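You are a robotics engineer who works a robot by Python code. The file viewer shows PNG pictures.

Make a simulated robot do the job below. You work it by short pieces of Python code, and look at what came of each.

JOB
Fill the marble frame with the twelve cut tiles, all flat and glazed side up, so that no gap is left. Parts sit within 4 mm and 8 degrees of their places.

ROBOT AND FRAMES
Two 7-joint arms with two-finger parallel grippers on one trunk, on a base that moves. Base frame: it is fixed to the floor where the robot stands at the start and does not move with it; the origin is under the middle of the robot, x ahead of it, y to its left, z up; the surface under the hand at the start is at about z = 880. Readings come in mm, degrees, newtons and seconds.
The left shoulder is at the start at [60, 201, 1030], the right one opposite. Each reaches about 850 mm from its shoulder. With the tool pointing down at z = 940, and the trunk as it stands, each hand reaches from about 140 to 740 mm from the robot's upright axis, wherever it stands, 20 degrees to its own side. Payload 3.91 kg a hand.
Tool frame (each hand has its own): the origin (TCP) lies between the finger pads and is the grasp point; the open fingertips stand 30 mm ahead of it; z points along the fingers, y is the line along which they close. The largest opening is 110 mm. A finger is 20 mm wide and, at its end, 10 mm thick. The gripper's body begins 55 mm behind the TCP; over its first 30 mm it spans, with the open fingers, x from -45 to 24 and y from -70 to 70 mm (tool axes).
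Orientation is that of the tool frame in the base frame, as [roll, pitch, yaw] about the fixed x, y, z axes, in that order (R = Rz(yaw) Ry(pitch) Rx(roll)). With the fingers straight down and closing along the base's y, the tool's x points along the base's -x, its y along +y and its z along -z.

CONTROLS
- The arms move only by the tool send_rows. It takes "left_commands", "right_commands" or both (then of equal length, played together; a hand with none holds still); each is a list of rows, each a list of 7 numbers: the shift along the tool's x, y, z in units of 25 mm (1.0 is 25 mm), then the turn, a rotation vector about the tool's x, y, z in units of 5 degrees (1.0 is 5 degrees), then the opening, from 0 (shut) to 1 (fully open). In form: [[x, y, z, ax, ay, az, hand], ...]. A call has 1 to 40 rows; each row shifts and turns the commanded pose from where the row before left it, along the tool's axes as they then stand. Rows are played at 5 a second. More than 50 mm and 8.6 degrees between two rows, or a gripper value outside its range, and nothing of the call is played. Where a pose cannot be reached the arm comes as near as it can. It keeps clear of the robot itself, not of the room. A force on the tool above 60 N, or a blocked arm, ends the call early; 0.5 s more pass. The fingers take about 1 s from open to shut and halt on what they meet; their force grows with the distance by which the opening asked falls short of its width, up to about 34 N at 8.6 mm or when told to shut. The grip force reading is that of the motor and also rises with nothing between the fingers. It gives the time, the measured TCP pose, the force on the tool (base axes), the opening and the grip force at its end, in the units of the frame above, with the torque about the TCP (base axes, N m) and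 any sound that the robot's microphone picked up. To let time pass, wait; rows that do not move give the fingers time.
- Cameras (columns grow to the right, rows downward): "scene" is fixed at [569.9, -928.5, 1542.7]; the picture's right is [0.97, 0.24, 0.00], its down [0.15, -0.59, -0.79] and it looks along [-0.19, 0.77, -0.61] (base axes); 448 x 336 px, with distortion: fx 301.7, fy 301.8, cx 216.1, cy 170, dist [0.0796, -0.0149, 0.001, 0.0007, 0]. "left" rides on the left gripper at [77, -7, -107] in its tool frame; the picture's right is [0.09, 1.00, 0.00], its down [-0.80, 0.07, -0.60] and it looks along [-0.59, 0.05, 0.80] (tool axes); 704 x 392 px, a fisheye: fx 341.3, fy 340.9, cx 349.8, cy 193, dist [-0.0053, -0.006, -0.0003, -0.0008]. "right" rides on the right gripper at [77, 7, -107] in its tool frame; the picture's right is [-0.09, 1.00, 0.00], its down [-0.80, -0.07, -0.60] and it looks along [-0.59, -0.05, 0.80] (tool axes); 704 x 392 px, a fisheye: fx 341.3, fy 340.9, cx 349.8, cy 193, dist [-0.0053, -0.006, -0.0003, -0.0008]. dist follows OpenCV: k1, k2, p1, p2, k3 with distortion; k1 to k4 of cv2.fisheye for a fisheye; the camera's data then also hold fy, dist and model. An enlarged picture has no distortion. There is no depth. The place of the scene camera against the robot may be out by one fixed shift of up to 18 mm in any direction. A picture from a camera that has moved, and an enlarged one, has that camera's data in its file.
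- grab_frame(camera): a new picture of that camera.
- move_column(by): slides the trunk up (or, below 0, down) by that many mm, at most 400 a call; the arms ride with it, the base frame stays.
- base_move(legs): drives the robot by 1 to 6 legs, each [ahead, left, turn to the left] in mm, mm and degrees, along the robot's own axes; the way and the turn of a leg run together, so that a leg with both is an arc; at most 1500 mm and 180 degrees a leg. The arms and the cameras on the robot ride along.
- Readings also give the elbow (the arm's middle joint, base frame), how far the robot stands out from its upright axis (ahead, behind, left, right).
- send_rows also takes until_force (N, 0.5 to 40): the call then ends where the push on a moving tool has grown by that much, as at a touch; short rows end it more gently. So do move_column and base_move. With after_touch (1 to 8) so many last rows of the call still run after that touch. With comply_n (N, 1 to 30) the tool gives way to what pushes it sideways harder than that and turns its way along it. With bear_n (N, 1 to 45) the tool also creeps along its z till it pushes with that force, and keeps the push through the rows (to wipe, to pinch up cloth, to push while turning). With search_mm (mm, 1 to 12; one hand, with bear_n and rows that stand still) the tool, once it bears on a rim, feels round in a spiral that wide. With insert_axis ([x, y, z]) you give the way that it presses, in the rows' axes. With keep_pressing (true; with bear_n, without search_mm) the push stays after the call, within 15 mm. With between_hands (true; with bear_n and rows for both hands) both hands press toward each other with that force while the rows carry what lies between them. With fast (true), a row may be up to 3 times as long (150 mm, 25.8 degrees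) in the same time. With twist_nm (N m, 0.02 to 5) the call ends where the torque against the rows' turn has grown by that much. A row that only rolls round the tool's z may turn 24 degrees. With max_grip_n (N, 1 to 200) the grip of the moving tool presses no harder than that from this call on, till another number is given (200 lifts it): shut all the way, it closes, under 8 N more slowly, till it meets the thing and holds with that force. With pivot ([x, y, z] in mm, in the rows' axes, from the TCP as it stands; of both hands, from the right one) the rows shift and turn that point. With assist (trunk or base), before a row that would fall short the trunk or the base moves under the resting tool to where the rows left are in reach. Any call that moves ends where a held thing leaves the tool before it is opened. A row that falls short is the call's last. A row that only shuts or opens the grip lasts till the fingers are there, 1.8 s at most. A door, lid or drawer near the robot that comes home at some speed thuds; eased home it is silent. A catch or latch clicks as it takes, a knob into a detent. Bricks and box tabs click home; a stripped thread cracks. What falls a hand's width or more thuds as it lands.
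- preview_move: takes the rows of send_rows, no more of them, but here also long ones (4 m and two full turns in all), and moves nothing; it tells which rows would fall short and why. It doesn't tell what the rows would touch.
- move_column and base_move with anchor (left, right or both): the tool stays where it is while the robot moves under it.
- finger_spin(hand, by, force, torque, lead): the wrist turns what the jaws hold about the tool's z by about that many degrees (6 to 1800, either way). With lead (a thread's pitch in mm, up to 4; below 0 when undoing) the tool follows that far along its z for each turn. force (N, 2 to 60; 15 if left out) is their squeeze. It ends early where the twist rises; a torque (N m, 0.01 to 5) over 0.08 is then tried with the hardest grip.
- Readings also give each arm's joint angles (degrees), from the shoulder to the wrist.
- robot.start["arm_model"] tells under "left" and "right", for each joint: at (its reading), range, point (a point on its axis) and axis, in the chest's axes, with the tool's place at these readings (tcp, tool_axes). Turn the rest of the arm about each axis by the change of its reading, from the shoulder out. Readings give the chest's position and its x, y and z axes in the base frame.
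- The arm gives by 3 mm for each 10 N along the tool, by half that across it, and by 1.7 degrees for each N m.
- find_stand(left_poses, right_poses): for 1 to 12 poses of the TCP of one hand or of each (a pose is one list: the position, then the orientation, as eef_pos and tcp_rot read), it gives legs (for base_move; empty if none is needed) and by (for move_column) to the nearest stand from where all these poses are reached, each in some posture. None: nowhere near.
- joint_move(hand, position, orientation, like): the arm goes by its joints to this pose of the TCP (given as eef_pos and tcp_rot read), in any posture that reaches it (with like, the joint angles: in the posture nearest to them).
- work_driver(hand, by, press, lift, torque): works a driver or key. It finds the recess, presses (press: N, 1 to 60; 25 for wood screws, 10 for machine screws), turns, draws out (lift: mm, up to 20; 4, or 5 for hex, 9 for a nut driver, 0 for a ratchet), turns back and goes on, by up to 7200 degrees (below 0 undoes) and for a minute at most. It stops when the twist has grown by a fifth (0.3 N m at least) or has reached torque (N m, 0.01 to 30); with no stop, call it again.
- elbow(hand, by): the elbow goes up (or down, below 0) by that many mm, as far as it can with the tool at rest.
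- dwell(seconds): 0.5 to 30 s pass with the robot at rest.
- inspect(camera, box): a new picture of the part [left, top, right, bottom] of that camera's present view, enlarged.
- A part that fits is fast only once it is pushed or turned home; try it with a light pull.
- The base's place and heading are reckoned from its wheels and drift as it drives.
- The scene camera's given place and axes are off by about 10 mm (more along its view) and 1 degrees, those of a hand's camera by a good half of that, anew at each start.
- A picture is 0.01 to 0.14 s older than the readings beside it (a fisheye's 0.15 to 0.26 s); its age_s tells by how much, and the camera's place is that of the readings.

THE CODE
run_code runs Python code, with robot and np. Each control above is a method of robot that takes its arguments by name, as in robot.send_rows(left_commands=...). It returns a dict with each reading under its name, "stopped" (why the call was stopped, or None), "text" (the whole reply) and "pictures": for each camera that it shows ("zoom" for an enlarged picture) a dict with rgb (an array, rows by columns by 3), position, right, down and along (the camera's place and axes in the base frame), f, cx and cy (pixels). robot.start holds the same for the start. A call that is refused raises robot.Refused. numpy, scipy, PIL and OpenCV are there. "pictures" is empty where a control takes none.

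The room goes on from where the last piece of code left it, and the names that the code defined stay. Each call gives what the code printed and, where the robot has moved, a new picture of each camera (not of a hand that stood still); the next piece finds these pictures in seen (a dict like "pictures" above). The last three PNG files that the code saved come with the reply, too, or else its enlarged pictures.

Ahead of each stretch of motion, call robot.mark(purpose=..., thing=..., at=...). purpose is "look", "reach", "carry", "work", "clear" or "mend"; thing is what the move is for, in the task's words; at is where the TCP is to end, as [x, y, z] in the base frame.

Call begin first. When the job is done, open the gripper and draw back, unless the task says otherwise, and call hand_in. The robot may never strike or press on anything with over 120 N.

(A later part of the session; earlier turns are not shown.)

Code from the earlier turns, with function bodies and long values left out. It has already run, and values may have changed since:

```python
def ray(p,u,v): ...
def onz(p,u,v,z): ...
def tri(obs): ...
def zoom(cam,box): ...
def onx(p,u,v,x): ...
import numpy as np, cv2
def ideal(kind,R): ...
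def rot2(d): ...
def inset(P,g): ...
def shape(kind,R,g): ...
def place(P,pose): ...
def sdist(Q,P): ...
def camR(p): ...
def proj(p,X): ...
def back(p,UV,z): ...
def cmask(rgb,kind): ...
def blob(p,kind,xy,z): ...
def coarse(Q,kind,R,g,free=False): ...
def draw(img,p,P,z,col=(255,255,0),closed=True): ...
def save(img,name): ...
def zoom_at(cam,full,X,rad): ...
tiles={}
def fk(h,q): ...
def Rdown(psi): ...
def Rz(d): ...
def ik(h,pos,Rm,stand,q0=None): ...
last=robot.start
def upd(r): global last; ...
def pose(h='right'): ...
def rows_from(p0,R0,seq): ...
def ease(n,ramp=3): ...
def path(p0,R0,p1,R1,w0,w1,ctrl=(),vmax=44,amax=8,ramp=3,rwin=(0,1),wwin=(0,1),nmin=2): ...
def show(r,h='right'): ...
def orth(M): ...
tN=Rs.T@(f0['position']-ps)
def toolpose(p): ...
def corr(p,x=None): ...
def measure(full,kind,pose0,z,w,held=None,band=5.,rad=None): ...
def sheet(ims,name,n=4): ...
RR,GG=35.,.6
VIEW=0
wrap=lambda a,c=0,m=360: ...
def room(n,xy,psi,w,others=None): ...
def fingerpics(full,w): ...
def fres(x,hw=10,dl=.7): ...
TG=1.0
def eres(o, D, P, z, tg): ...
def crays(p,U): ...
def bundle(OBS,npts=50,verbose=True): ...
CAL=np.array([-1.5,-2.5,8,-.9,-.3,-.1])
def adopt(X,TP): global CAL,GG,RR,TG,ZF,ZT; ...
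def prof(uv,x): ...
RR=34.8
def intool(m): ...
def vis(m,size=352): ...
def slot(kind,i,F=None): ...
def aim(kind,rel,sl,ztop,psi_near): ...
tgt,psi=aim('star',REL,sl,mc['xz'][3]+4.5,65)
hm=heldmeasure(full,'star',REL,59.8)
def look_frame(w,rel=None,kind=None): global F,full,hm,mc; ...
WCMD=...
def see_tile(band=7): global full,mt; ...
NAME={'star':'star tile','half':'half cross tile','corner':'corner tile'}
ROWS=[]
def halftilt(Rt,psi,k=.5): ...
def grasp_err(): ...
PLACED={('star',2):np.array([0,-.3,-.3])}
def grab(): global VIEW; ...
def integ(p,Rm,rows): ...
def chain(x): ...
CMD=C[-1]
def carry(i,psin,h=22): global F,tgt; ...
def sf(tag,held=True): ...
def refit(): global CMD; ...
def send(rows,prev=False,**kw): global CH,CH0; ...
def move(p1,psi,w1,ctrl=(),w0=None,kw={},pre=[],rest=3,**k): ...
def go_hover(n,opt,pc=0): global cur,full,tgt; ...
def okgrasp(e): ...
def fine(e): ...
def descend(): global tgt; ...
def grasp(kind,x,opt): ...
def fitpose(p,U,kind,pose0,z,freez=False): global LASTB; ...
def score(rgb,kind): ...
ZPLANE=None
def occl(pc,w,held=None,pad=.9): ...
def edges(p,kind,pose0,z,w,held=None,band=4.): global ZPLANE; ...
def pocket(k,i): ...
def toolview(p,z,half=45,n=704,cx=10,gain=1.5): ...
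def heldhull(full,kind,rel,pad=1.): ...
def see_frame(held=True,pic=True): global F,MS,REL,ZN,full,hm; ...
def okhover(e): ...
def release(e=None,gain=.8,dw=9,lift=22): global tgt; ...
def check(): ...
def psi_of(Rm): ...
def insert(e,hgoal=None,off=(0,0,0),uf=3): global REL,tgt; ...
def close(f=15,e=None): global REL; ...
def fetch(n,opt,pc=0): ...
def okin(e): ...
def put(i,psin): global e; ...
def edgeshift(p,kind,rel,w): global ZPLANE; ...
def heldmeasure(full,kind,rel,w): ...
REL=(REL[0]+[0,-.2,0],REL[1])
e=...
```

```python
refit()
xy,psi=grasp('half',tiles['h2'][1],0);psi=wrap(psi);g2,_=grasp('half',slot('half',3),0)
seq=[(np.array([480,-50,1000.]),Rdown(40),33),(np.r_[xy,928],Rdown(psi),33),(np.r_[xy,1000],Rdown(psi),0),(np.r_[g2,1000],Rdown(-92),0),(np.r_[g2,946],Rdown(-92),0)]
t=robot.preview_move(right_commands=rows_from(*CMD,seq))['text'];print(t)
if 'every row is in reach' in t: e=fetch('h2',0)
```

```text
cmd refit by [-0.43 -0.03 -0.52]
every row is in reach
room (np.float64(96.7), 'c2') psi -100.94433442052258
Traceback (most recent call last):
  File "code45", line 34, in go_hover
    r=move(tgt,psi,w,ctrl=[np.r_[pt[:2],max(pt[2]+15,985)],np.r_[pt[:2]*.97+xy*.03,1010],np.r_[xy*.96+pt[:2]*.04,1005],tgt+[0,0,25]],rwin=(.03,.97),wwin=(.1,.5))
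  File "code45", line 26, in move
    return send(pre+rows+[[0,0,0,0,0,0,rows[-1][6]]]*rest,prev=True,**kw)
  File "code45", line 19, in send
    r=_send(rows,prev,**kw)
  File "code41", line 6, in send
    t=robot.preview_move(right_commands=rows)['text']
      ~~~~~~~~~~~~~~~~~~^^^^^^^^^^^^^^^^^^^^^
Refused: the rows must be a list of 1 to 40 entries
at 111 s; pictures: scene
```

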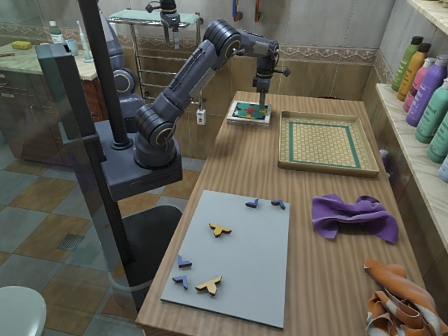

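```python
e=fetch('c3',0,45)
```

```text
room (np.float64(20.5), 'c4') psi 84.204785801127
20 rows stopped: None | t 115.8 | pos [536.1, -274.9, 947.8] rot [179.8, 0.1, -95.6] F [0.4, -0.2, -0.4] w 23.4 gf 0.0 q [30.2, 8.5, -30.8, 101.4, -6.7, 54.0, -102.2]
   read-cmd [ 0.11 -1.19 -0.57]
tile [ 539.3  -297.82   84.5   904.9 ] was [ 538.78 -296.31   84.2 ] e 0.13 fr 1.0 n 301 tool [ 535.64 -276.44  945.78] tgt [ 535.99 -273.71  948.37]
true-cmd [-0.87 -1.22 -5.12]
dx,dy,overlap,dpsi [ -1.42  -0.67 -10.87   0.02]
z rel, abs 932.2986267516178 928.3464943604083
7 rows stopped: None | t 117.3 | pos [537.5, -272.6, 929.8] rot [179.8, 0.1, -95.6] F [-0.5, -0.2, 0.7] w 23.4 gf 0.0 q [31.0, 10.8, -30.7, 102.3, -5.5, 51.0, -102.8]
   read-cmd [ 0.7  -0.24 -0.13]
tile [ 539.83 -297.79   84.06  904.2 ] was [ 539.3  -297.82   84.5 ] e 0.09 fr 0.98 n 387 tool [ 537.55 -272.93  929.27] tgt [ 536.8  -272.36  929.93]
dx,dy,overlap,dpsi [ 2.22  0.24  4.92 -0.41]
2 rows stopped: None | t 119.2 | pos [537.2, -275.4, 928.5] rot [-179.9, 0.1, -96.1] F [-0.3, -0.3, 1.5] w 7.9 gf 23.5 q [31.3, 10.7, -30.8, 102.5, -5.2, 50.6, -102.9]
   read-cmd [ 0.86 -0.85 -1.15]
tile [ 539.89 -297.5    83.82  905.63] was [ 539.83 -297.79   84.06] e 0.07 fr 0.97 n 433 tool [ 537.16 -273.76  927.98] tgt [ 536.8  -272.36  929.93]
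depth estimates 24.86093471873117 22.404324465623457 26.103548874019793 -> 24.225650219819507
REL (array([22.4 , -5.11, 24.28]), np.float64(-0.3284634513988749))
dx,dy,overlap,dpsi [ 0.17 -0.18  5.77 -0.33]
at 119 s; pictures: scene, right, a.png
```

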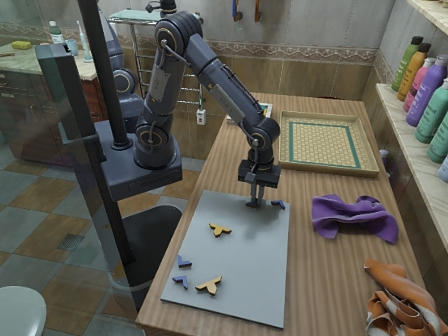

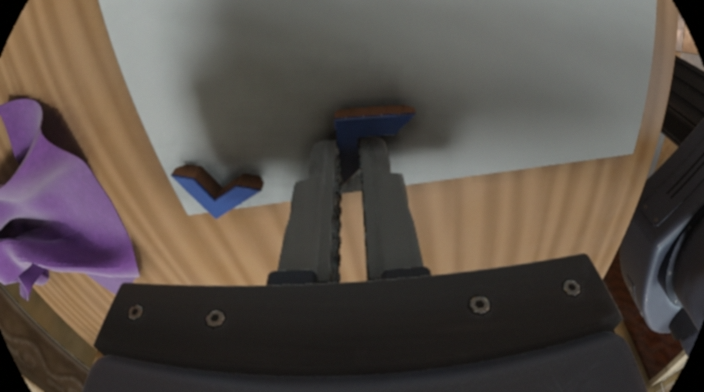

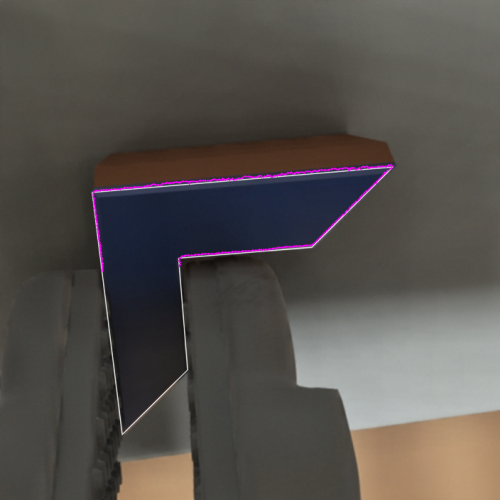

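```python
e=carry(2,178,23)
if okhover(e): e=insert(e)
```

```text
psi 178.60846345139888
22 rows stopped: None | t 124.3 | pos [503.6, 339.7, 963.0] rot [179.9, -0.1, -1.7] F [-0.8, 0.3, -0.9] w 7.9 gf 23.2 q [-16.0, 56.3, 6.4, 54.2, -24.9, 78.0, -112.3]
   read-cmd [ 1.06  0.41 -0.27]
edge shift at grasp (array([ 0.15, -0.  ]), np.float32(0.7302134), np.float32(0.16917264)) now (array([0.15, 0.6 ]), np.float32(0.83788645), np.float32(0.20715097))
held (array([22.4 , -5.11, 24.28]), np.float64(-0.3284634513988749)) dzfree 0 e 0.6 fr 1.0 0
tool [504.08 340.94 960.66] tgt [502.54 339.29 963.27] F [454.97 279.12  -1.74] Z 914.98 rms 0.2
   ('cross', 0) len 180 e 0.12 moved [-0.02 -0.08  0.03]
   ('star', 0) len 136 e 0.1 moved [-0.18 -0.01 -0.03]
   ('star', 1) len 209 e 0.13 moved [ 0.05  0.11 -0.05]
   ('star', 2) len 99 e 0.08 moved [ 0.12 -0.14  0.18]
   ('star', 3) len 68 e 0.07 moved [ 0.21 -0.13 -0.34]
ERR x,y,th,h [ 0.62 -0.43 -0.23 21.49]
true-cmd [-0.23 -0.67 -2.39]
9 rows stopped: None | t 126.3 | pos [502.9, 338.1, 948.4] rot [179.8, -0.1, -1.2] F [-0.1, 0.1, -0.3] w 7.9 gf 23.2 q [-15.5, 56.9, 6.4, 55.8, -25.2, 75.9, -112.3]
   read-cmd [ 0.79 -1.25  0.49]
edge shift at grasp (array([ 0.15, -0.  ]), np.float32(0.7302134), np.float32(0.16917264)) now (array([-0.  ,  0.45]), np.float32(0.7585501), np.float32(0.25850818))
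held (array([22.4 , -5.11, 24.28]), np.float64(-0.3284634513988749)) dzfree 0 e 0.45 fr 1.0 0
tool [504.36 337.5  946.91] tgt [502.11 339.35 947.91] F [456.46 277.06  -1.72] Z 915.33 rms 0.21
   ('cross', 0) len 172 e 0.11 moved [-0.13 -0.08  0.09]
   ('star', 0) len 83 e 0.1 moved [-0.27  0.06 -0.18]
   ('star', 1) len 221 e 0.13 moved [ 0.11  0.13 -0.07]
   ('star', 2) len 94 e 0.07 moved [ 0.17 -0.36  0.02]
ERR x,y,th,h [-0.5  -1.78  0.27  7.4 ]
true-cmd [-1.02 -2.12 -1.12]
at 126 s; pictures: scene, right, a.png
```

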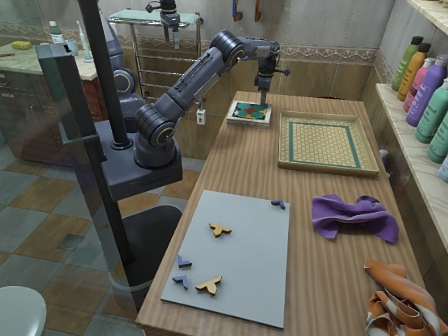

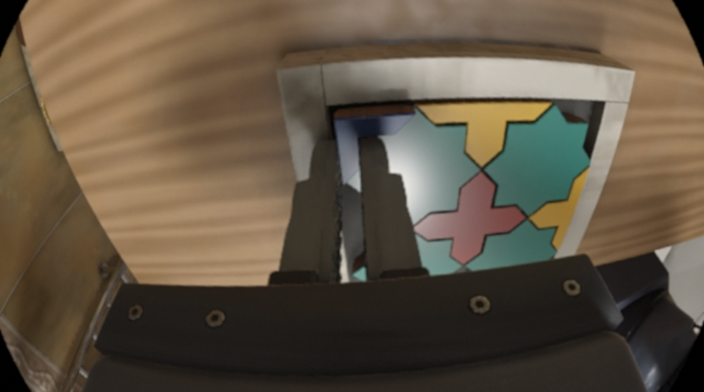

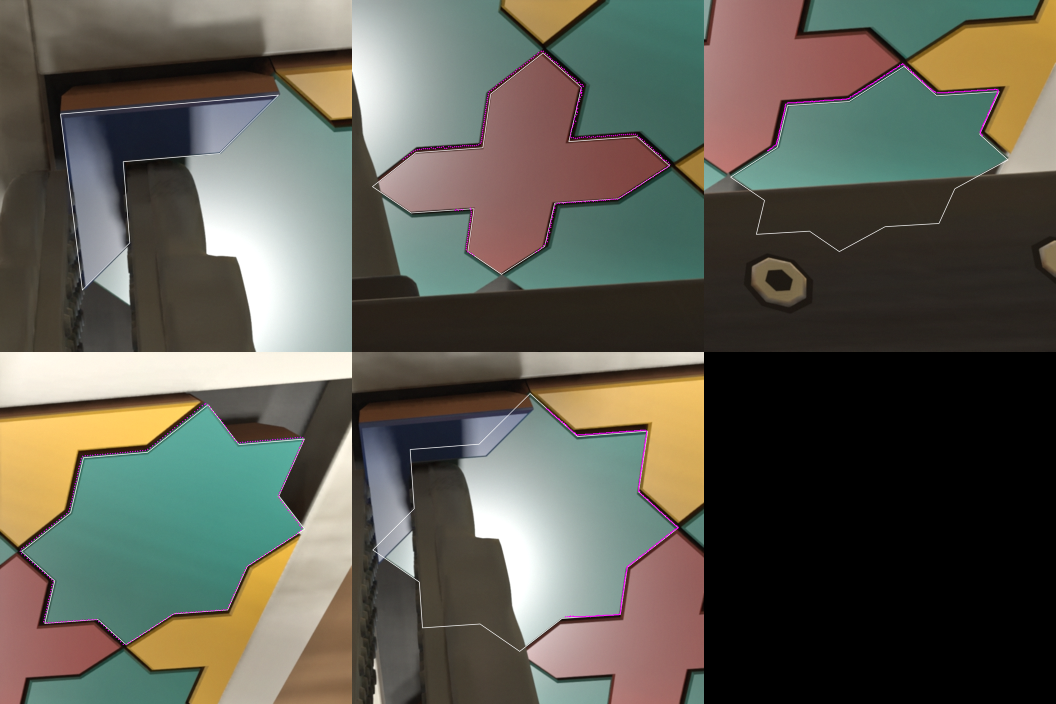

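```python
release(e)
```

```text
8 rows stopped: None | t 128.4 | pos [502.8, 338.9, 968.5] rot [179.8, 0.0, -1.2] F [0.4, 1.4, 0.0] w 16.6 gf 0.1 q [-16.1, 56.0, 6.6, 53.7, -24.9, 79.0, -112.8]
   read-cmd [ 0.29 -1.88 -0.93]
tool [503.71 338.8  968.2 ] tgt [502.51 340.78 969.43] F [455.75 277.74  -1.82] Z 916.4 rms 0.2
   ('cross', 0) len 180 e 0.11 moved [-0.11 -0.03  0.14]
   ('star', 0) len 139 e 0.09 moved [-0.24 -0.07 -0.04]
   ('star', 1) len 216 e 0.12 moved [0.1  0.18 0.04]
   ('star', 2) len 167 e 0.13 moved [ 0.01 -0.14  0.18]
   ('star', 3) len 97 e 0.14 moved [ 0.28  0.06 -0.34]
true-cmd [-1.35 -2.91 -2.43]
SEATED? off [-0.43  0.16  0.66] own z 2.81 e 0.16 fr 0.9
at 128 s; pictures: scene, right, a.png, b.png
```

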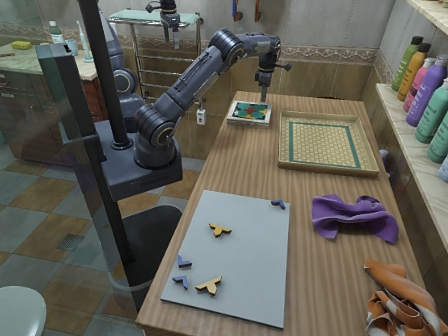

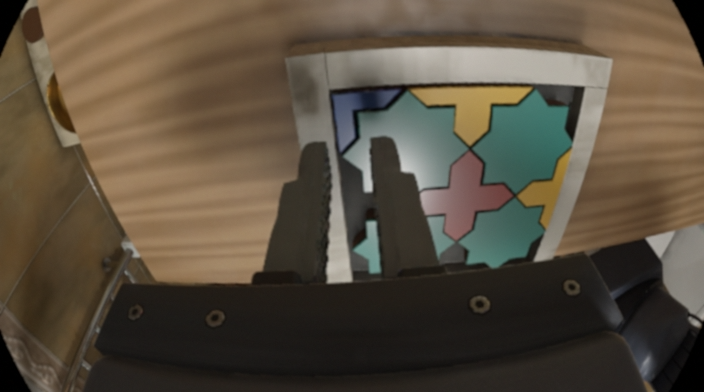

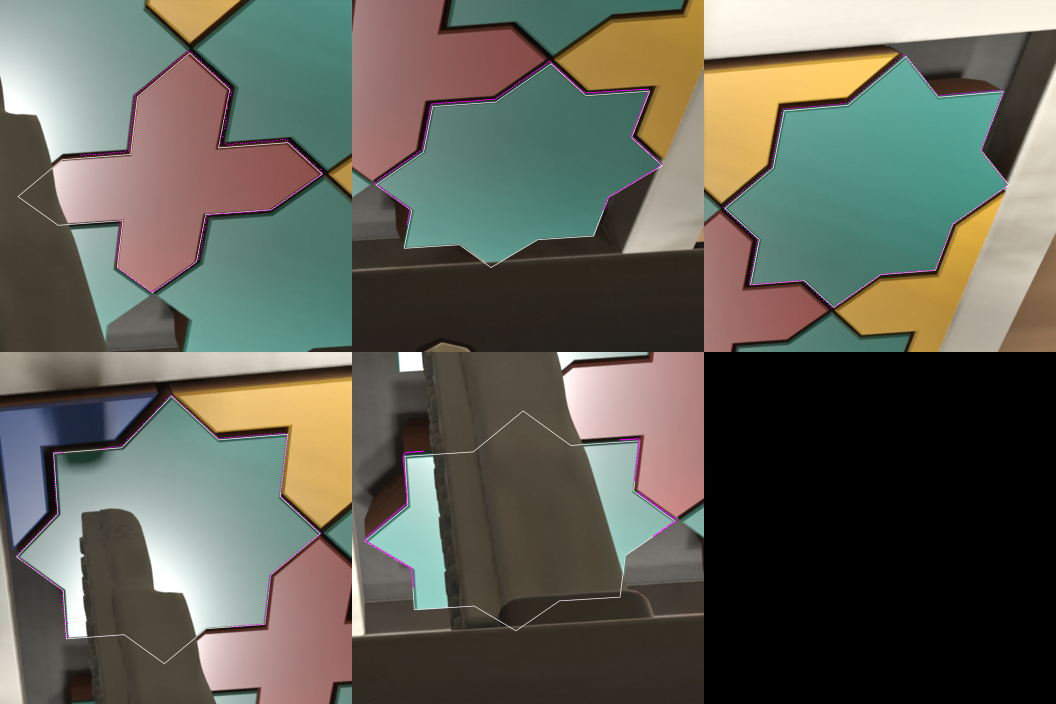

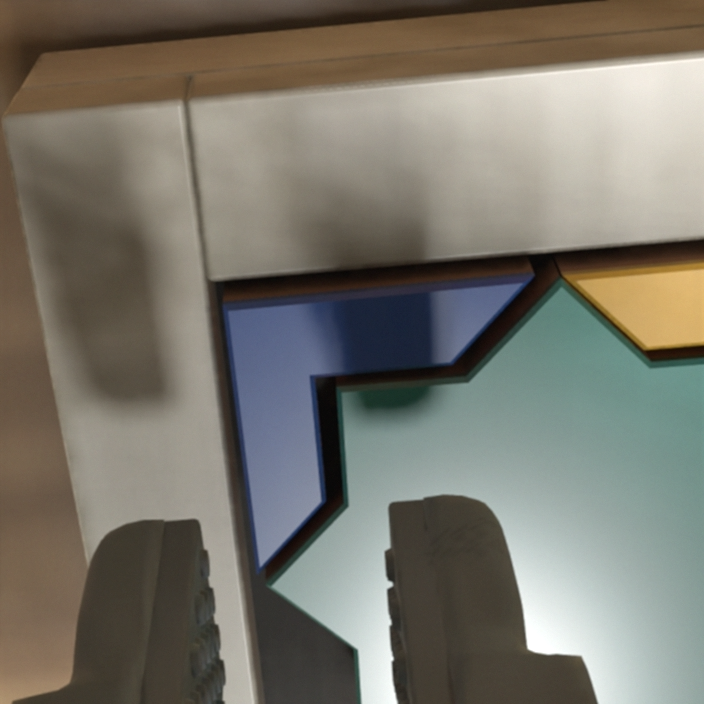

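```python
FOFF=[np.array([-.3,-.3,-.7])]
e=fetch('c2',0,0)
```

```text
room (np.float64(12.6), 'c1') psi 21.589343084845723
27 rows stopped: None | t 134.8 | pos [394.6, -520.3, 949.2] rot [-179.9, 0.3, -158.3] F [0.5, 0.2, 0.4] w 22.7 gf 0.0 q [55.3, 24.6, -65.8, 86.4, 34.1, 66.6, -107.3]
   read-cmd [ 1.41 -0.68  0.83]
tile [ 376.62 -533.85  381.51  903.69] was [ 374.41 -532.49  381.59] e 0.06 fr 1.0 n 375 tool [ 395.98 -519.53  949.19] tgt [ 393.19 -519.62  948.37]
true-cmd [ 0.58  1.45 -0.5 ]
dx,dy,overlap,dpsi [  1.    -1.03 -15.5   -0.2 ]
z rel, abs 927.6684187718652 928.7583142407154
7 rows stopped: None | t 136.3 | pos [393.2, -520.3, 929.9] rot [179.9, 0.0, -158.8] F [0.0, -0.6, -0.6] w 22.7 gf 0.1 q [57.4, 26.6, -63.8, 87.6, 36.1, 64.2, -108.5]
   read-cmd [0.56 0.65 1.58]
tile [ 375.53 -535.08  381.57  903.61] was [ 376.62 -533.85  381.51] e 0.09 fr 1.0 n 375 tool [ 393.4  -520.98  929.2 ] tgt [ 392.64 -520.95  928.32]
dx,dy,overlap,dpsi [-0.44 -1.47  4.42  0.3 ]
1 rows stopped: None | t 137.8 | pos [393.4, -520.4, 930.1] rot [-180.0, -0.1, -158.8] F [0.0, -1.3, 1.7] w 7.9 gf 25.3 q [57.4, 26.7, -63.9, 87.4, 35.9, 64.3, -108.2]
   read-cmd [0.76 0.55 1.78]
tile [ 374.6  -533.8   380.87  904.42] was [ 375.53 -535.08  381.57] e 0.05 fr 0.99 n 403 tool [ 394.02 -520.97  928.68] tgt [ 392.64 -520.95  928.32]
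depth estimates 25.612318198873968 24.338257709825555 24.364041812459845 -> 24.82858888029618
REL (array([22.4 , -4.89, 24.91]), np.float64(-0.5364065031766359))
dx,dy,overlap,dpsi [ 0.15 -0.04  5.17 -0.54]
at 138 s; pictures: scene, right, a.png
```

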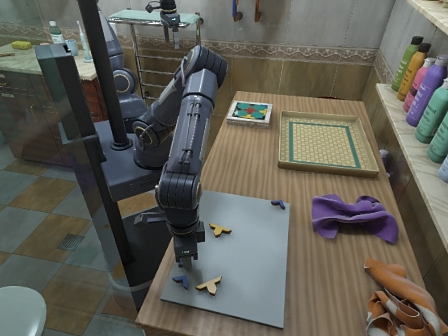

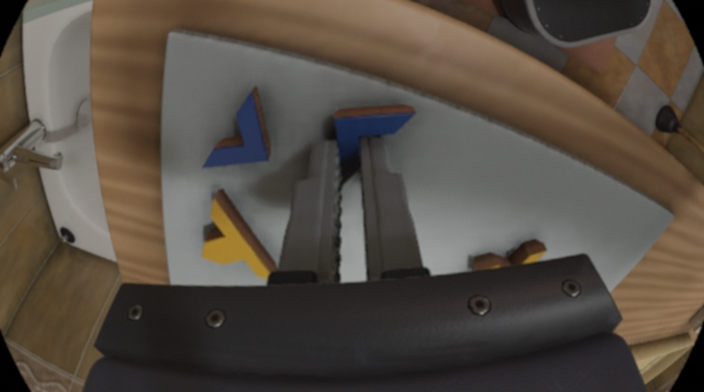

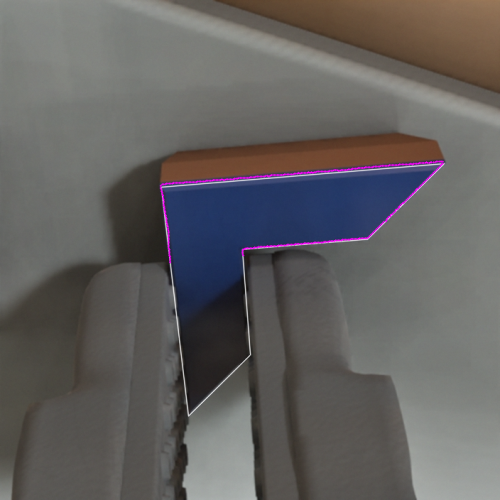

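```python
put(1,88)
```

```text
psi 88.81640650317664
25 rows stopped: None | t 143.5 | pos [515.7, 230.7, 964.5] rot [-179.7, -0.1, -91.0] F [0.1, -0.2, -0.1] w 8.1 gf 24.7 q [-9.8, 40.1, 3.1, 77.8, -23.7, 68.2, -27.6]
   read-cmd [-0.41  2.29  0.69]
edge shift at grasp (array([ 0.15, -0.  ]), np.float32(0.80801004), np.float32(0.18953303)) now (array([ 0.15, -0.  ]), np.float32(0.73987204), np.float32(0.1671914))
held (array([22.4 , -4.89, 24.91]), np.float64(-0.5364065031766359)) dzfree 0 e 0.0 fr 1.0 0
tool [516.9  231.08 963.35] tgt [516.11 228.41 963.81] F [455.42 276.06  -1.84] Z 915.62 rms 0.22
   ('cross', 0) len 180 e 0.1 moved [ 0.01 -0.11  0.03]
   ('star', 0) len 196 e 0.06 moved [ 0.05 -0.03  0.02]
   ('star', 1) len 114 e 0.09 moved [-0.13  0.03 -0.  ]
   ('star', 2) len 83 e 0.13 moved [-0.21 -0.27 -0.28]
   ('star', 3) len 129 e 0.19 moved [-0.17  0.35  0.24]
ERR x,y,th,h [-0.76  3.58  0.23 22.98]
true-cmd [-1.43  3.4  -0.88]
10 rows stopped: stopped in row 7 (right hand): the force on the tool changed by as much as was asked; the commanded pose now lies on the row's line, as far along as the tool got | t 145.4 | pos [516.5, 225.9, 951.5] rot [-179.7, -0.1, -91.0] F [-0.5, 0.2, 0.8] w 8.1 gf 24.3 q [-9.0, 40.4, 2.8, 79.5, -24.0, 66.1, -27.7]
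   read-cmd [0. 0. 0.]
!! stopped in row 7 (right hand): the force on the tool changed by as much as was asked; the commanded pose now lies on the row's line, as far along as the tool got
edge shift at grasp (array([ 0.15, -0.  ]), np.float32(0.80801004), np.float32(0.18953303)) now (array([-0.  , -0.15]), np.float32(0.7401138), np.float32(0.17988788))
held (array([22.4 , -4.89, 24.91]), np.float64(-0.5364065031766359)) dzfree 0 e 0.15 fr 1.0 0
tool [516.88 226.1  950.84] tgt [516.34 225.8  947.03] F [454.68 276.79  -1.53] Z 915.79 rms 0.21
   ('cross', 0) len 167 e 0.13 moved [-0.04  0.    0.01]
   ('star', 0) len 207 e 0.07 moved [ 0.04 -0.04 -0.03]
   ('star', 1) len 107 e 0.07 moved [-0.17 -0.02 -0.07]
   ('star', 3) len 73 e 0.18 moved [-0.31  0.41  1.25]
ERR x,y,th,h [-0.32 -2.46  0.14 10.3 ]
true-cmd [-1.1   0.21 -1.25]
HALTED
at 145 s; pictures: scene, right, a.png
```

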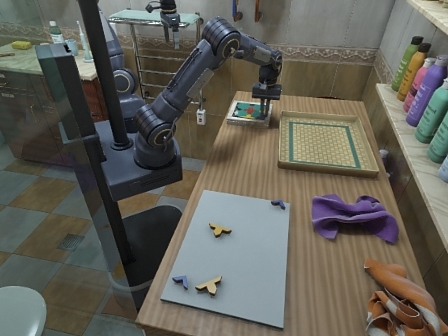

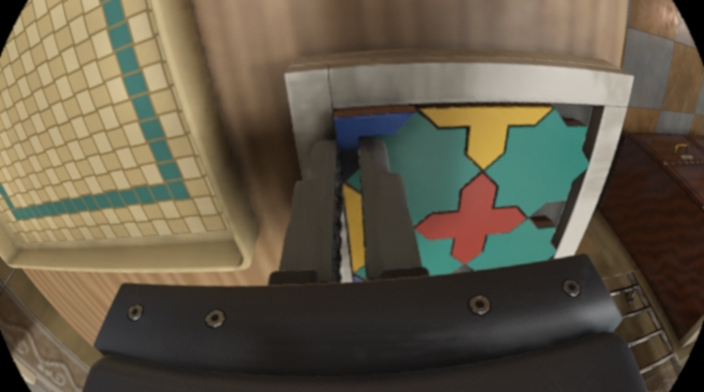

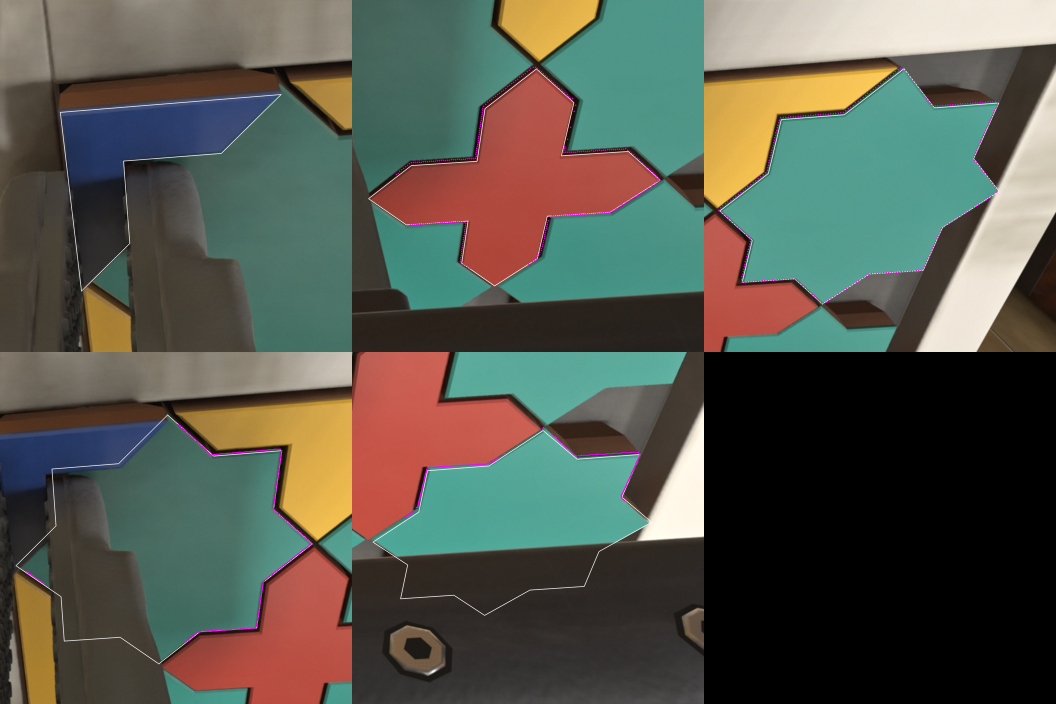

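```python
CMD=(np.array([516.34,225.8,951.6]),Rdown(88.816-.23));CH0=CMD;CH=[]
def _send(rows,prev=False,**kw):
    global CMD,WCMD
    if prev:
        t=robot.preview_move(right_commands=rows)['text']
        if 'every row is in reach' not in t: print(t);raise Exception('unreachable')
    r=upd(robot.send_rows(right_commands=rows,**kw));WCMD=rows[-1][6]*110;ROWS.append((VIEW,rows))
    CMD=integ(*CMD,rows)
    if r['stopped'] is not None:
        rp=np.array(r['right_eef_pos'])
        CMD=(np.r_[CMD[0][:2],rp[2]],CMD[1]) if np.linalg.norm(rp[:2]-CMD[0][:2])<3 else pose()
    print(len(rows),'rows',end=' ');show(r);print('   read-cmd',np.array(r['right_eef_pos'])-CMD[0])
    for l in r['text'].split('\n'):
        if not l.startswith(('clock','left','right','trunk','robot x','stands','chest')): print('!!',l)
    return r
def insert(e,hgoal=None,off=(0,0,0),uf=3,purpose='carry'):
    global tgt,REL
    REL=intool(hm);hgoal=30-REL[0][2]+1.2 if hgoal is None else hgoal
    dth=off[2]-e[2];psi=psi_of(CMD[1])+dth*.6;dz=e[3]-hgoal
    c=rot2(REL[1])@shape(cur['k'],RR,GG).mean(0);c=REL[0]+[-c[0],c[1],0]
    tgt=CMD[0]+CMD[1]@c+[off[0]-e[0],off[1]-e[1],-dz]-Rdown(psi)@c
    if dz>10: tgt=tgt+np.clip(.55*(cur['off']-np.mean(FOFF[-4:],0)),-2.2,2.2)
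    robot.mark(purpose=purpose,thing=NAME[cur['k']],at=tgt)
    if dz>10: r=move(tgt,psi,0,ctrl=[tgt+[0,0,dz-2.5],tgt+[0,0,dz-5],tgt+[0,0,dz-8]],vmax=4,ramp=2,rwin=(0,.45),kw=dict(until_force=uf))
    else: r=move(tgt,psi,0,ctrl=[tgt+[0,0,dz],tgt+[0,0,dz*.8]],vmax=2,ramp=1,kw=dict(until_force=uf))
    e=sf('in')
    if r['stopped'] is None and dz>10: FOFF.append(cur['off'])
    return e
e=insert(e,off=(0,-.2,0),purpose='mend')
if okin(e): release(e)
```

```text
7 rows stopped: None | t 147.0 | pos [516.3, 227.5, 944.6] rot [-179.7, -0.1, -91.4] F [0.4, 0.4, 0.4] w 8.1 gf 25.0 q [-9.1, 41.1, 2.6, 79.4, -24.0, 65.5, -27.0]
   read-cmd [-0.37 -0.55 -2.99]
edge shift at grasp (array([ 0.15, -0.  ]), np.float32(0.80801004), np.float32(0.18953303)) now (array([-0.  , -0.15]), np.float32(0.7081808), np.float32(0.19877833))
held (array([22.4 , -4.89, 24.91]), np.float64(-0.5364065031766359)) dzfree 0 e 0.15 fr 1.0 0
tool [517.43 227.41 944.81] tgt [516.67 228.05 947.59] F [455.07 275.8   -1.69] Z 914.87 rms 0.2
   ('cross', 0) len 163 e 0.14 moved [-0.03  0.01  0.03]
   ('star', 0) len 221 e 0.07 moved [ 0.03 -0.04 -0.02]
   ('star', 1) len 110 e 0.08 moved [-0.15 -0.01 -0.05]
   ('star', 3) len 68 e 0.17 moved [-0.37  0.43  1.37]
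ERR x,y,th,h [-0.08  0.04 -0.35  5.24]
true-cmd [-1.11  0.36 -2.44]
6 rows stopped: None | t 148.5 | pos [515.7, 229.0, 970.4] rot [-179.8, -0.2, -91.4] F [0.7, 0.2, -0.3] w 16.9 gf 0.1 q [-9.9, 39.6, 3.0, 77.5, -23.5, 69.1, -27.4]
   read-cmd [-0.97  0.95  0.81]
tool [517.   228.77 968.54] tgt [516.67 228.05 969.59] F [455.57 276.51  -1.77] Z 914.96 rms 0.22
   ('cross', 0) len 170 e 0.1 moved [ 0.04 -0.05  0.03]
   ('star', 0) len 209 e 0.06 moved [ 0.07 -0.07  0.01]
   ('star', 1) len 173 e 0.11 moved [-0.08 -0.01  0.02]
   ('star', 2) len 88 e 0.18 moved [ 0.05 -0.13 -0.41]
   ('star', 3) len 139 e 0.19 moved [-0.1   0.46  0.13]
true-cmd [-2.04  1.02 -0.81]
SEATED? off [-1.17  0.37  0.39] own z -1.05 e 0.04 fr 1.0
at 149 s; pictures: scene, right, a.png, b.png
```

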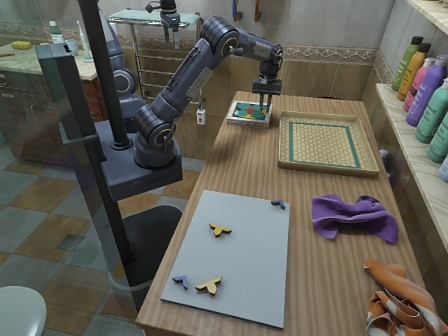

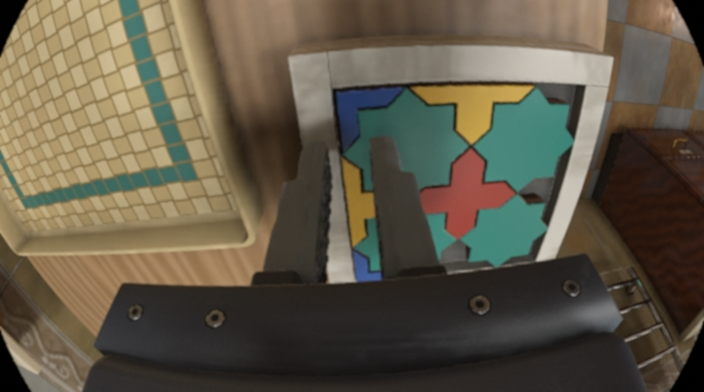

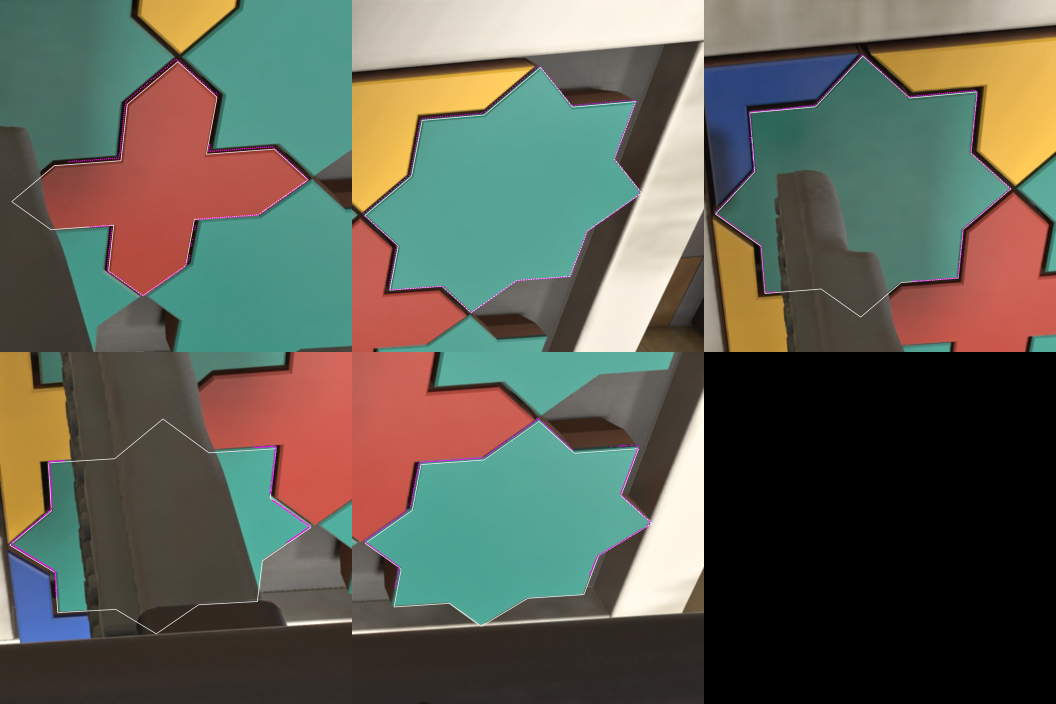

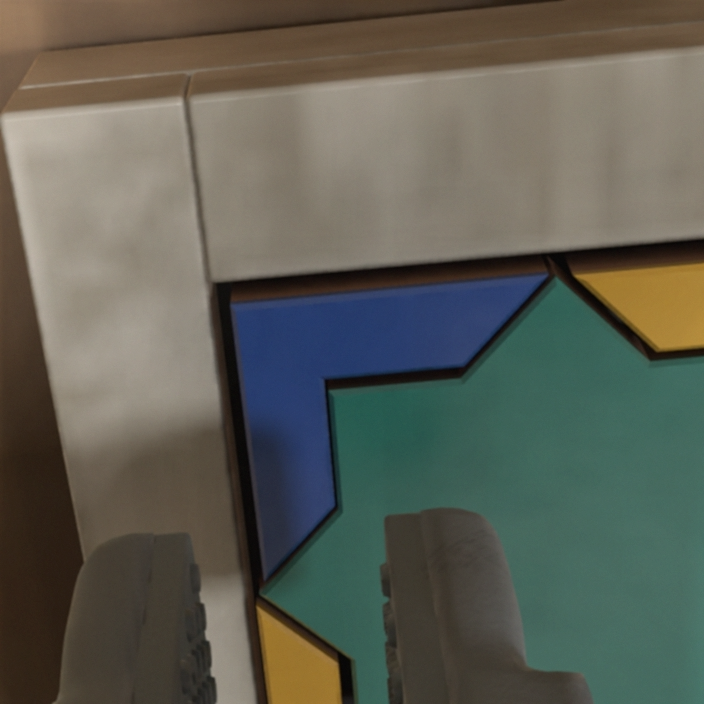

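```python
FOFF=[np.array([-1.1,.4,-1.2])]
e=fetch('c4',1,0)
```

```text
room (np.float64(155.0), 'h2') psi -68.4919391624286
27 rows stopped: None | t 154.6 | pos [613.4, -278.2, 949.4] rot [-179.9, 0.1, 111.4] F [0.5, 0.0, 0.3] w 22.7 gf 0.1 q [27.7, 21.2, -36.4, 84.1, 3.0, 60.9, 46.4]
   read-cmd [0.99 0.3  1.03]
tile [ 611.32 -252.92  201.78  903.6 ] was [ 608.98 -255.99  201.51] e 0.06 fr 1.0 n 377 tool [ 614.42 -276.35  948.01] tgt [ 612.41 -278.5   948.37]
true-cmd [-0.33 -0.93 -1.59]
dx,dy,overlap,dpsi [  0.5    0.8  -14.41   0.28]
z rel, abs 928.7548625928245 928.6709933633026
7 rows stopped: None | t 156.1 | pos [614.4, -277.5, 929.4] rot [-180.0, 0.1, 111.9] F [0.4, -0.8, 0.3] w 22.7 gf 0.0 q [28.9, 23.2, -35.8, 85.1, 4.2, 58.2, 45.1]
   read-cmd [1.43 0.24 0.7 ]
tile [ 610.9  -253.95  201.78  904.85] was [ 611.32 -252.92  201.78] e 0.08 fr 1.0 n 359 tool [ 614.59 -275.94  930.48] tgt [ 612.97 -277.74  928.7 ]
dx,dy,overlap,dpsi [-0.49 -0.26  4.37 -0.21]
1 rows stopped: None | t 157.5 | pos [614.2, -277.5, 929.9] rot [-180.0, 0.1, 111.9] F [0.3, -0.1, 1.8] w 7.7 gf 25.3 q [28.9, 23.1, -35.9, 85.1, 4.1, 58.2, 45.1]
   read-cmd [1.23 0.24 1.2 ]
tile [ 610.74 -252.08  201.98  908.21] was [ 610.9  -253.95  201.78] e 0.02 fr 0.99 n 326 tool [ 614.42 -275.85  931.  ] tgt [ 612.97 -277.74  928.7 ]
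depth estimates 25.678358187038633 22.8331842357612 24.83354769180869 -> 24.394437566698024
REL (array([22.54,  5.41, 24.44]), np.float64(-90.0095554239254))
dx,dy,overlap,dpsi [ 0.34  0.35  5.61 -0.01]
at 158 s; pictures: scene, right, a.png
```

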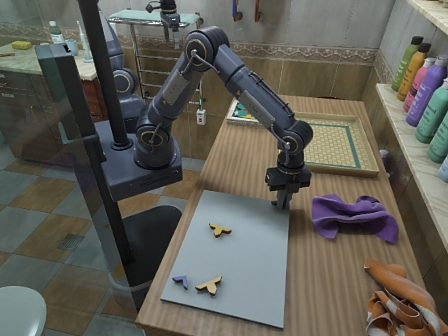

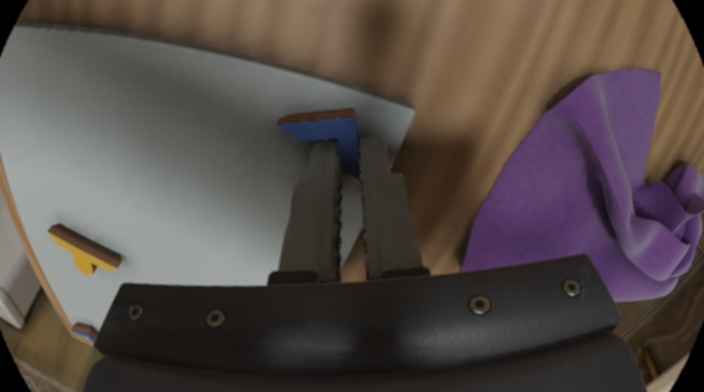

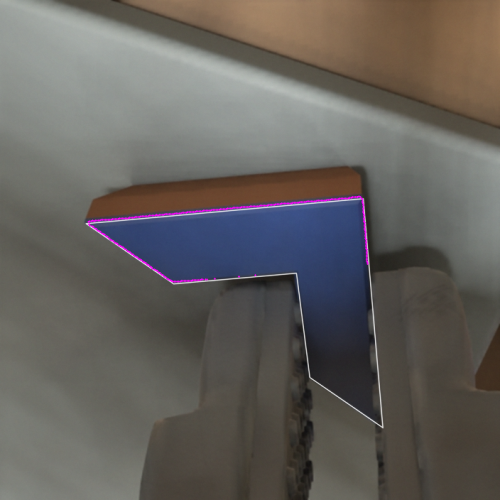

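```python
def setdepth(z):
    global REL
    zw=toolpose(mt['p'])[0][2]-z;mt['xz']=np.r_[fitpose(mt['p'],mt['U'],cur['k'],mt['xz'][:3],zw)[0],zw];REL=intool(mt);print(REL)
setdepth(25.1)
put(0,88)
```

```text
(array([22.18,  5.35, 25.14]), np.float64(-90.00620186448157))
psi 88.28620186448157
28 rows stopped: None | t 163.6 | pos [386.7, 232.2, 963.2] rot [180.0, -0.1, -91.9] F [-0.8, -0.2, 0.5] w 8.0 gf 24.4 q [-19.5, 33.2, 6.7, 96.8, -24.9, 61.6, -9.4]
   read-cmd [-2.43  0.83 -1.34]
edge shift at grasp (array([ 0.15, -0.15]), np.float32(0.7638107), np.float32(0.17064732)) now (array([ 0.3 , -0.15]), np.float32(0.6958211), np.float32(0.19247106))
held (array([22.18,  5.35, 25.14]), np.float64(-90.00620186448157)) dzfree 0 e 0.15 fr 1.0 0
tool [388.73 232.54 962.22] tgt [389.13 231.37 964.54] F [454.18 276.77  -1.8 ] Z 915.07 rms 0.19
   ('cross', 0) len 167 e 0.09 moved [-0.02 -0.    0.04]
   ('star', 0) len 99 e 0.09 moved [-0.07 -0.16  0.17]
   ('star', 1) len 207 e 0.11 moved [ 0.02 -0.05 -0.14]
   ('star', 2) len 116 e 0.17 moved [ 0.26 -0.07 -0.04]
   ('star', 3) len 56 e 0.08 moved [-0.    0.18  0.07]
ERR x,y,th,h [-0.3   0.5  -0.05 22.12]
true-cmd [-1.38  1.2  -2.19]
9 rows stopped: None | t 165.6 | pos [388.8, 232.1, 946.1] rot [180.0, -0.1, -91.9] F [0.5, 0.3, 0.0] w 8.0 gf 25.3 q [-19.0, 34.6, 6.2, 97.9, -25.6, 59.0, -9.1]
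   read-cmd [-0.47  0.8  -1.84]
edge shift at grasp (array([ 0.15, -0.15]), np.float32(0.7638107), np.float32(0.17064732)) now (array([ 0.3, -0. ]), np.float32(0.7237446), np.float32(0.22070391))
held (array([22.18,  5.35, 25.14]), np.float64(-90.00620186448157)) dzfree 0 e 0.15 fr 1.0 0
tool [390.54 230.24 944.73] tgt [389.27 231.3  947.94] F [454.5  275.16  -1.66] Z 913.97 rms 0.18
   ('cross', 0) len 133 e 0.09 moved [-0.02 -0.01  0.06]
   ('star', 0) len 104 e 0.11 moved [ 0.02 -0.05 -0.02]
   ('star', 1) len 202 e 0.09 moved [ 0.   -0.07 -0.22]
   ('star', 2) len 71 e 0.18 moved [-0.02  0.29  0.04]
ERR x,y,th,h [ 1.1  -0.05 -0.18  5.72]
true-cmd [-0.03  0.58 -1.98]
8 rows stopped: None | t 167.5 | pos [389.0, 231.4, 966.7] rot [179.9, -0.1, -91.9] F [0.5, 0.0, 0.0] w 16.6 gf 0.1 q [-19.5, 32.8, 6.8, 96.2, -24.6, 62.5, -9.8]
   read-cmd [ 0.61  0.06 -3.24]
tool [389.39 231.43 966.66] tgt [388.39 231.34 969.94] F [453.39 275.66  -1.78] Z 914.41 rms 0.18
   ('cross', 0) len 131 e 0.09 moved [-0.06 -0.02  0.16]
   ('star', 0) len 155 e 0.11 moved [ 0.02 -0.02  0.03]
   ('star', 1) len 202 e 0.11 moved [ 0.01 -0.1  -0.12]
   ('star', 2) len 116 e 0.15 moved [ 0.26 -0.24 -0.05]
   ('star', 3) len 58 e 0.05 moved [-0.02  0.11 -0.08]
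true-cmd [ 0.81  1.23 -2.48]
SEATED? off [ 0.64  0.22 -0.61] own z 2.11 e 0.15 fr 0.99
at 168 s; pictures: scene, right, a.png, b.png
```

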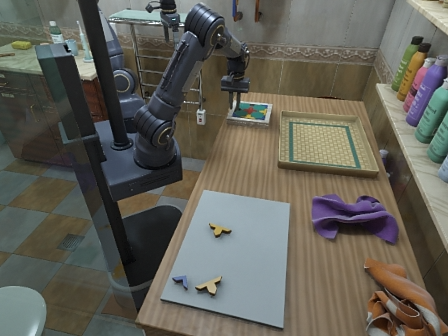

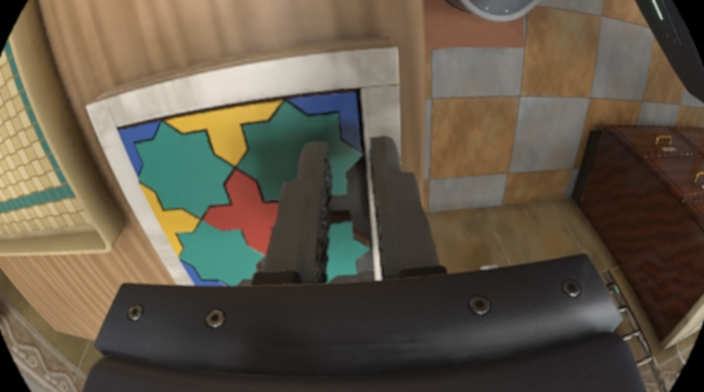

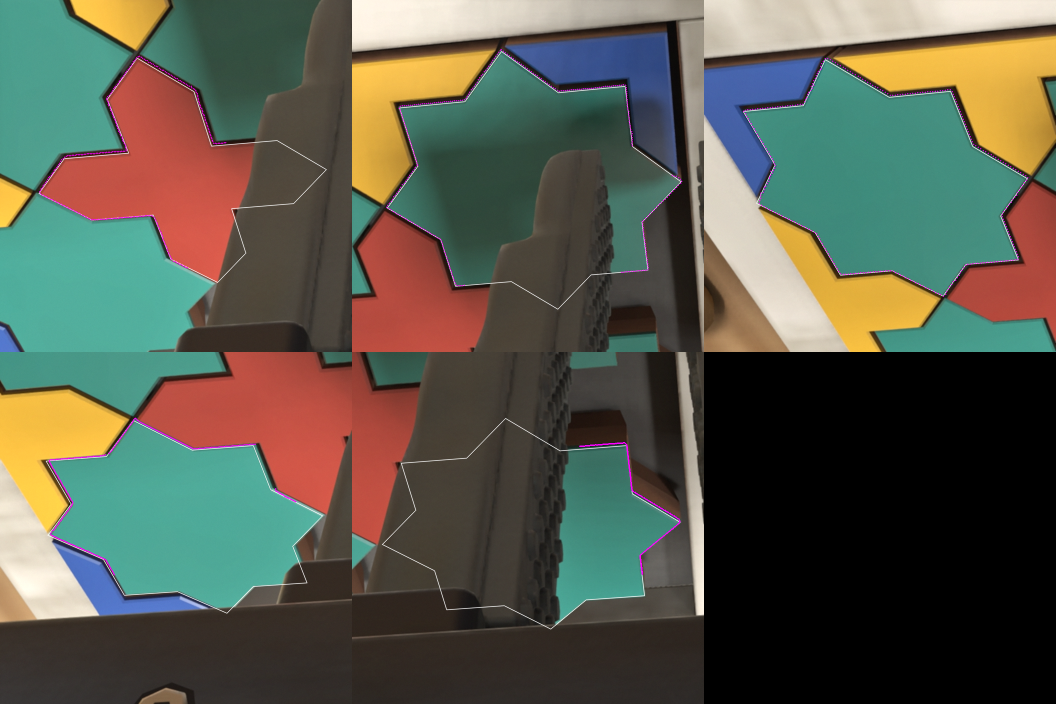

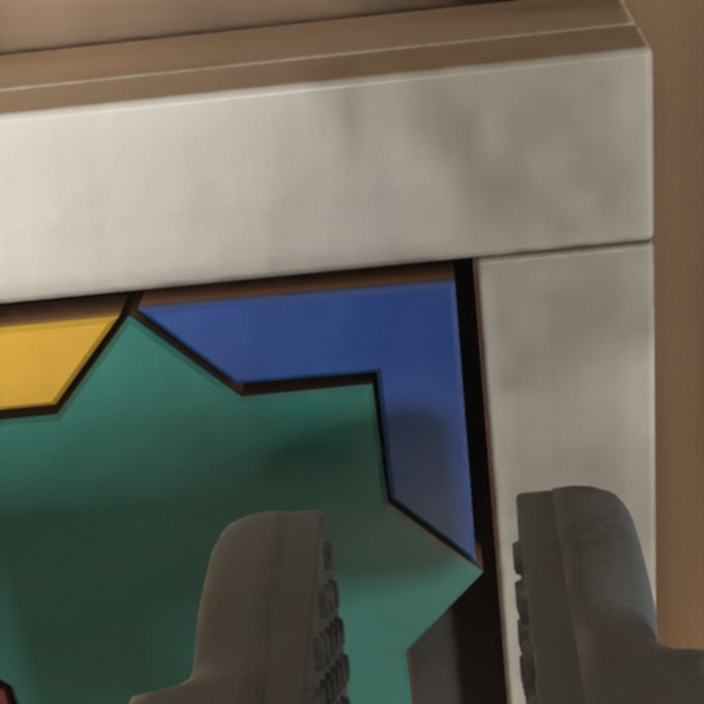

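```python
PLACED[('star',3)]=np.array([0,-.8,0])
e=fetch('h1',0,0)
```

```text
room (np.float64(28.0), 'c1') psi -54.02706038263909
25 rows stopped: None | t 173.2 | pos [467.2, -574.6, 946.3] rot [179.8, 0.3, 126.0] F [0.3, 0.0, -1.0] w 33.7 gf 0.1 q [67.9, 35.9, -56.5, 63.0, 38.6, 76.4, -23.7]
   read-cmd [ 0.07  0.3  -2.07]
tile [ 456.58 -557.16  306.08  903.85] was [ 454.09 -556.93  305.97] e 0.05 fr 0.99 n 304 tool [ 467.66 -574.02  944.77] tgt [ 467.13 -574.9   948.37]
true-cmd [-1.96  1.1  -5.07]
dx,dy,overlap,dpsi [ -2.03   0.85 -10.93   0.02]
z rel, abs 932.2405439438796 928.7432154233536
7 rows stopped: None | t 174.6 | pos [467.7, -575.9, 927.4] rot [179.8, 0.3, 126.0] F [-0.1, -0.4, 0.0] w 33.7 gf 0.1 q [68.0, 38.1, -57.2, 63.2, 40.8, 75.2, -24.6]
   read-cmd [-1.32  0.14 -2.74]
tile [ 455.79 -556.75  306.13  903.86] was [ 456.58 -557.16  306.08] e 0.05 fr 1.0 n 302 tool [ 468.69 -575.53  927.65] tgt [ 469.02 -576.04  930.14]
dx,dy,overlap,dpsi [0.6  0.59 6.21 0.06]
1 rows stopped: None | t 176.0 | pos [468.6, -576.3, 928.7] rot [179.9, 0.0, 125.9] F [-0.2, 0.1, 0.0] w 18.5 gf 13.1 q [68.0, 38.1, -57.2, 63.1, 40.6, 75.4, -24.4]
   read-cmd [-0.42 -0.26 -1.44]
tile [ 455.16 -556.74  305.78  903.86] was [ 455.79 -556.75  306.13] e 0.05 fr 0.97 n 358 tool [ 468.47 -575.27  927.61] tgt [ 469.02 -576.04  930.14]
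depth estimates 23.76972259510023 23.829298441595423 26.198931408210342 -> 24.37537153191483
REL (array([22.4 ,  0.08, 24.45]), np.float64(-0.3583671636923782))
dx,dy,overlap,dpsi [ 0.2  -0.06  5.62 -0.36]
at 176 s; pictures: scene, right, a.png
```

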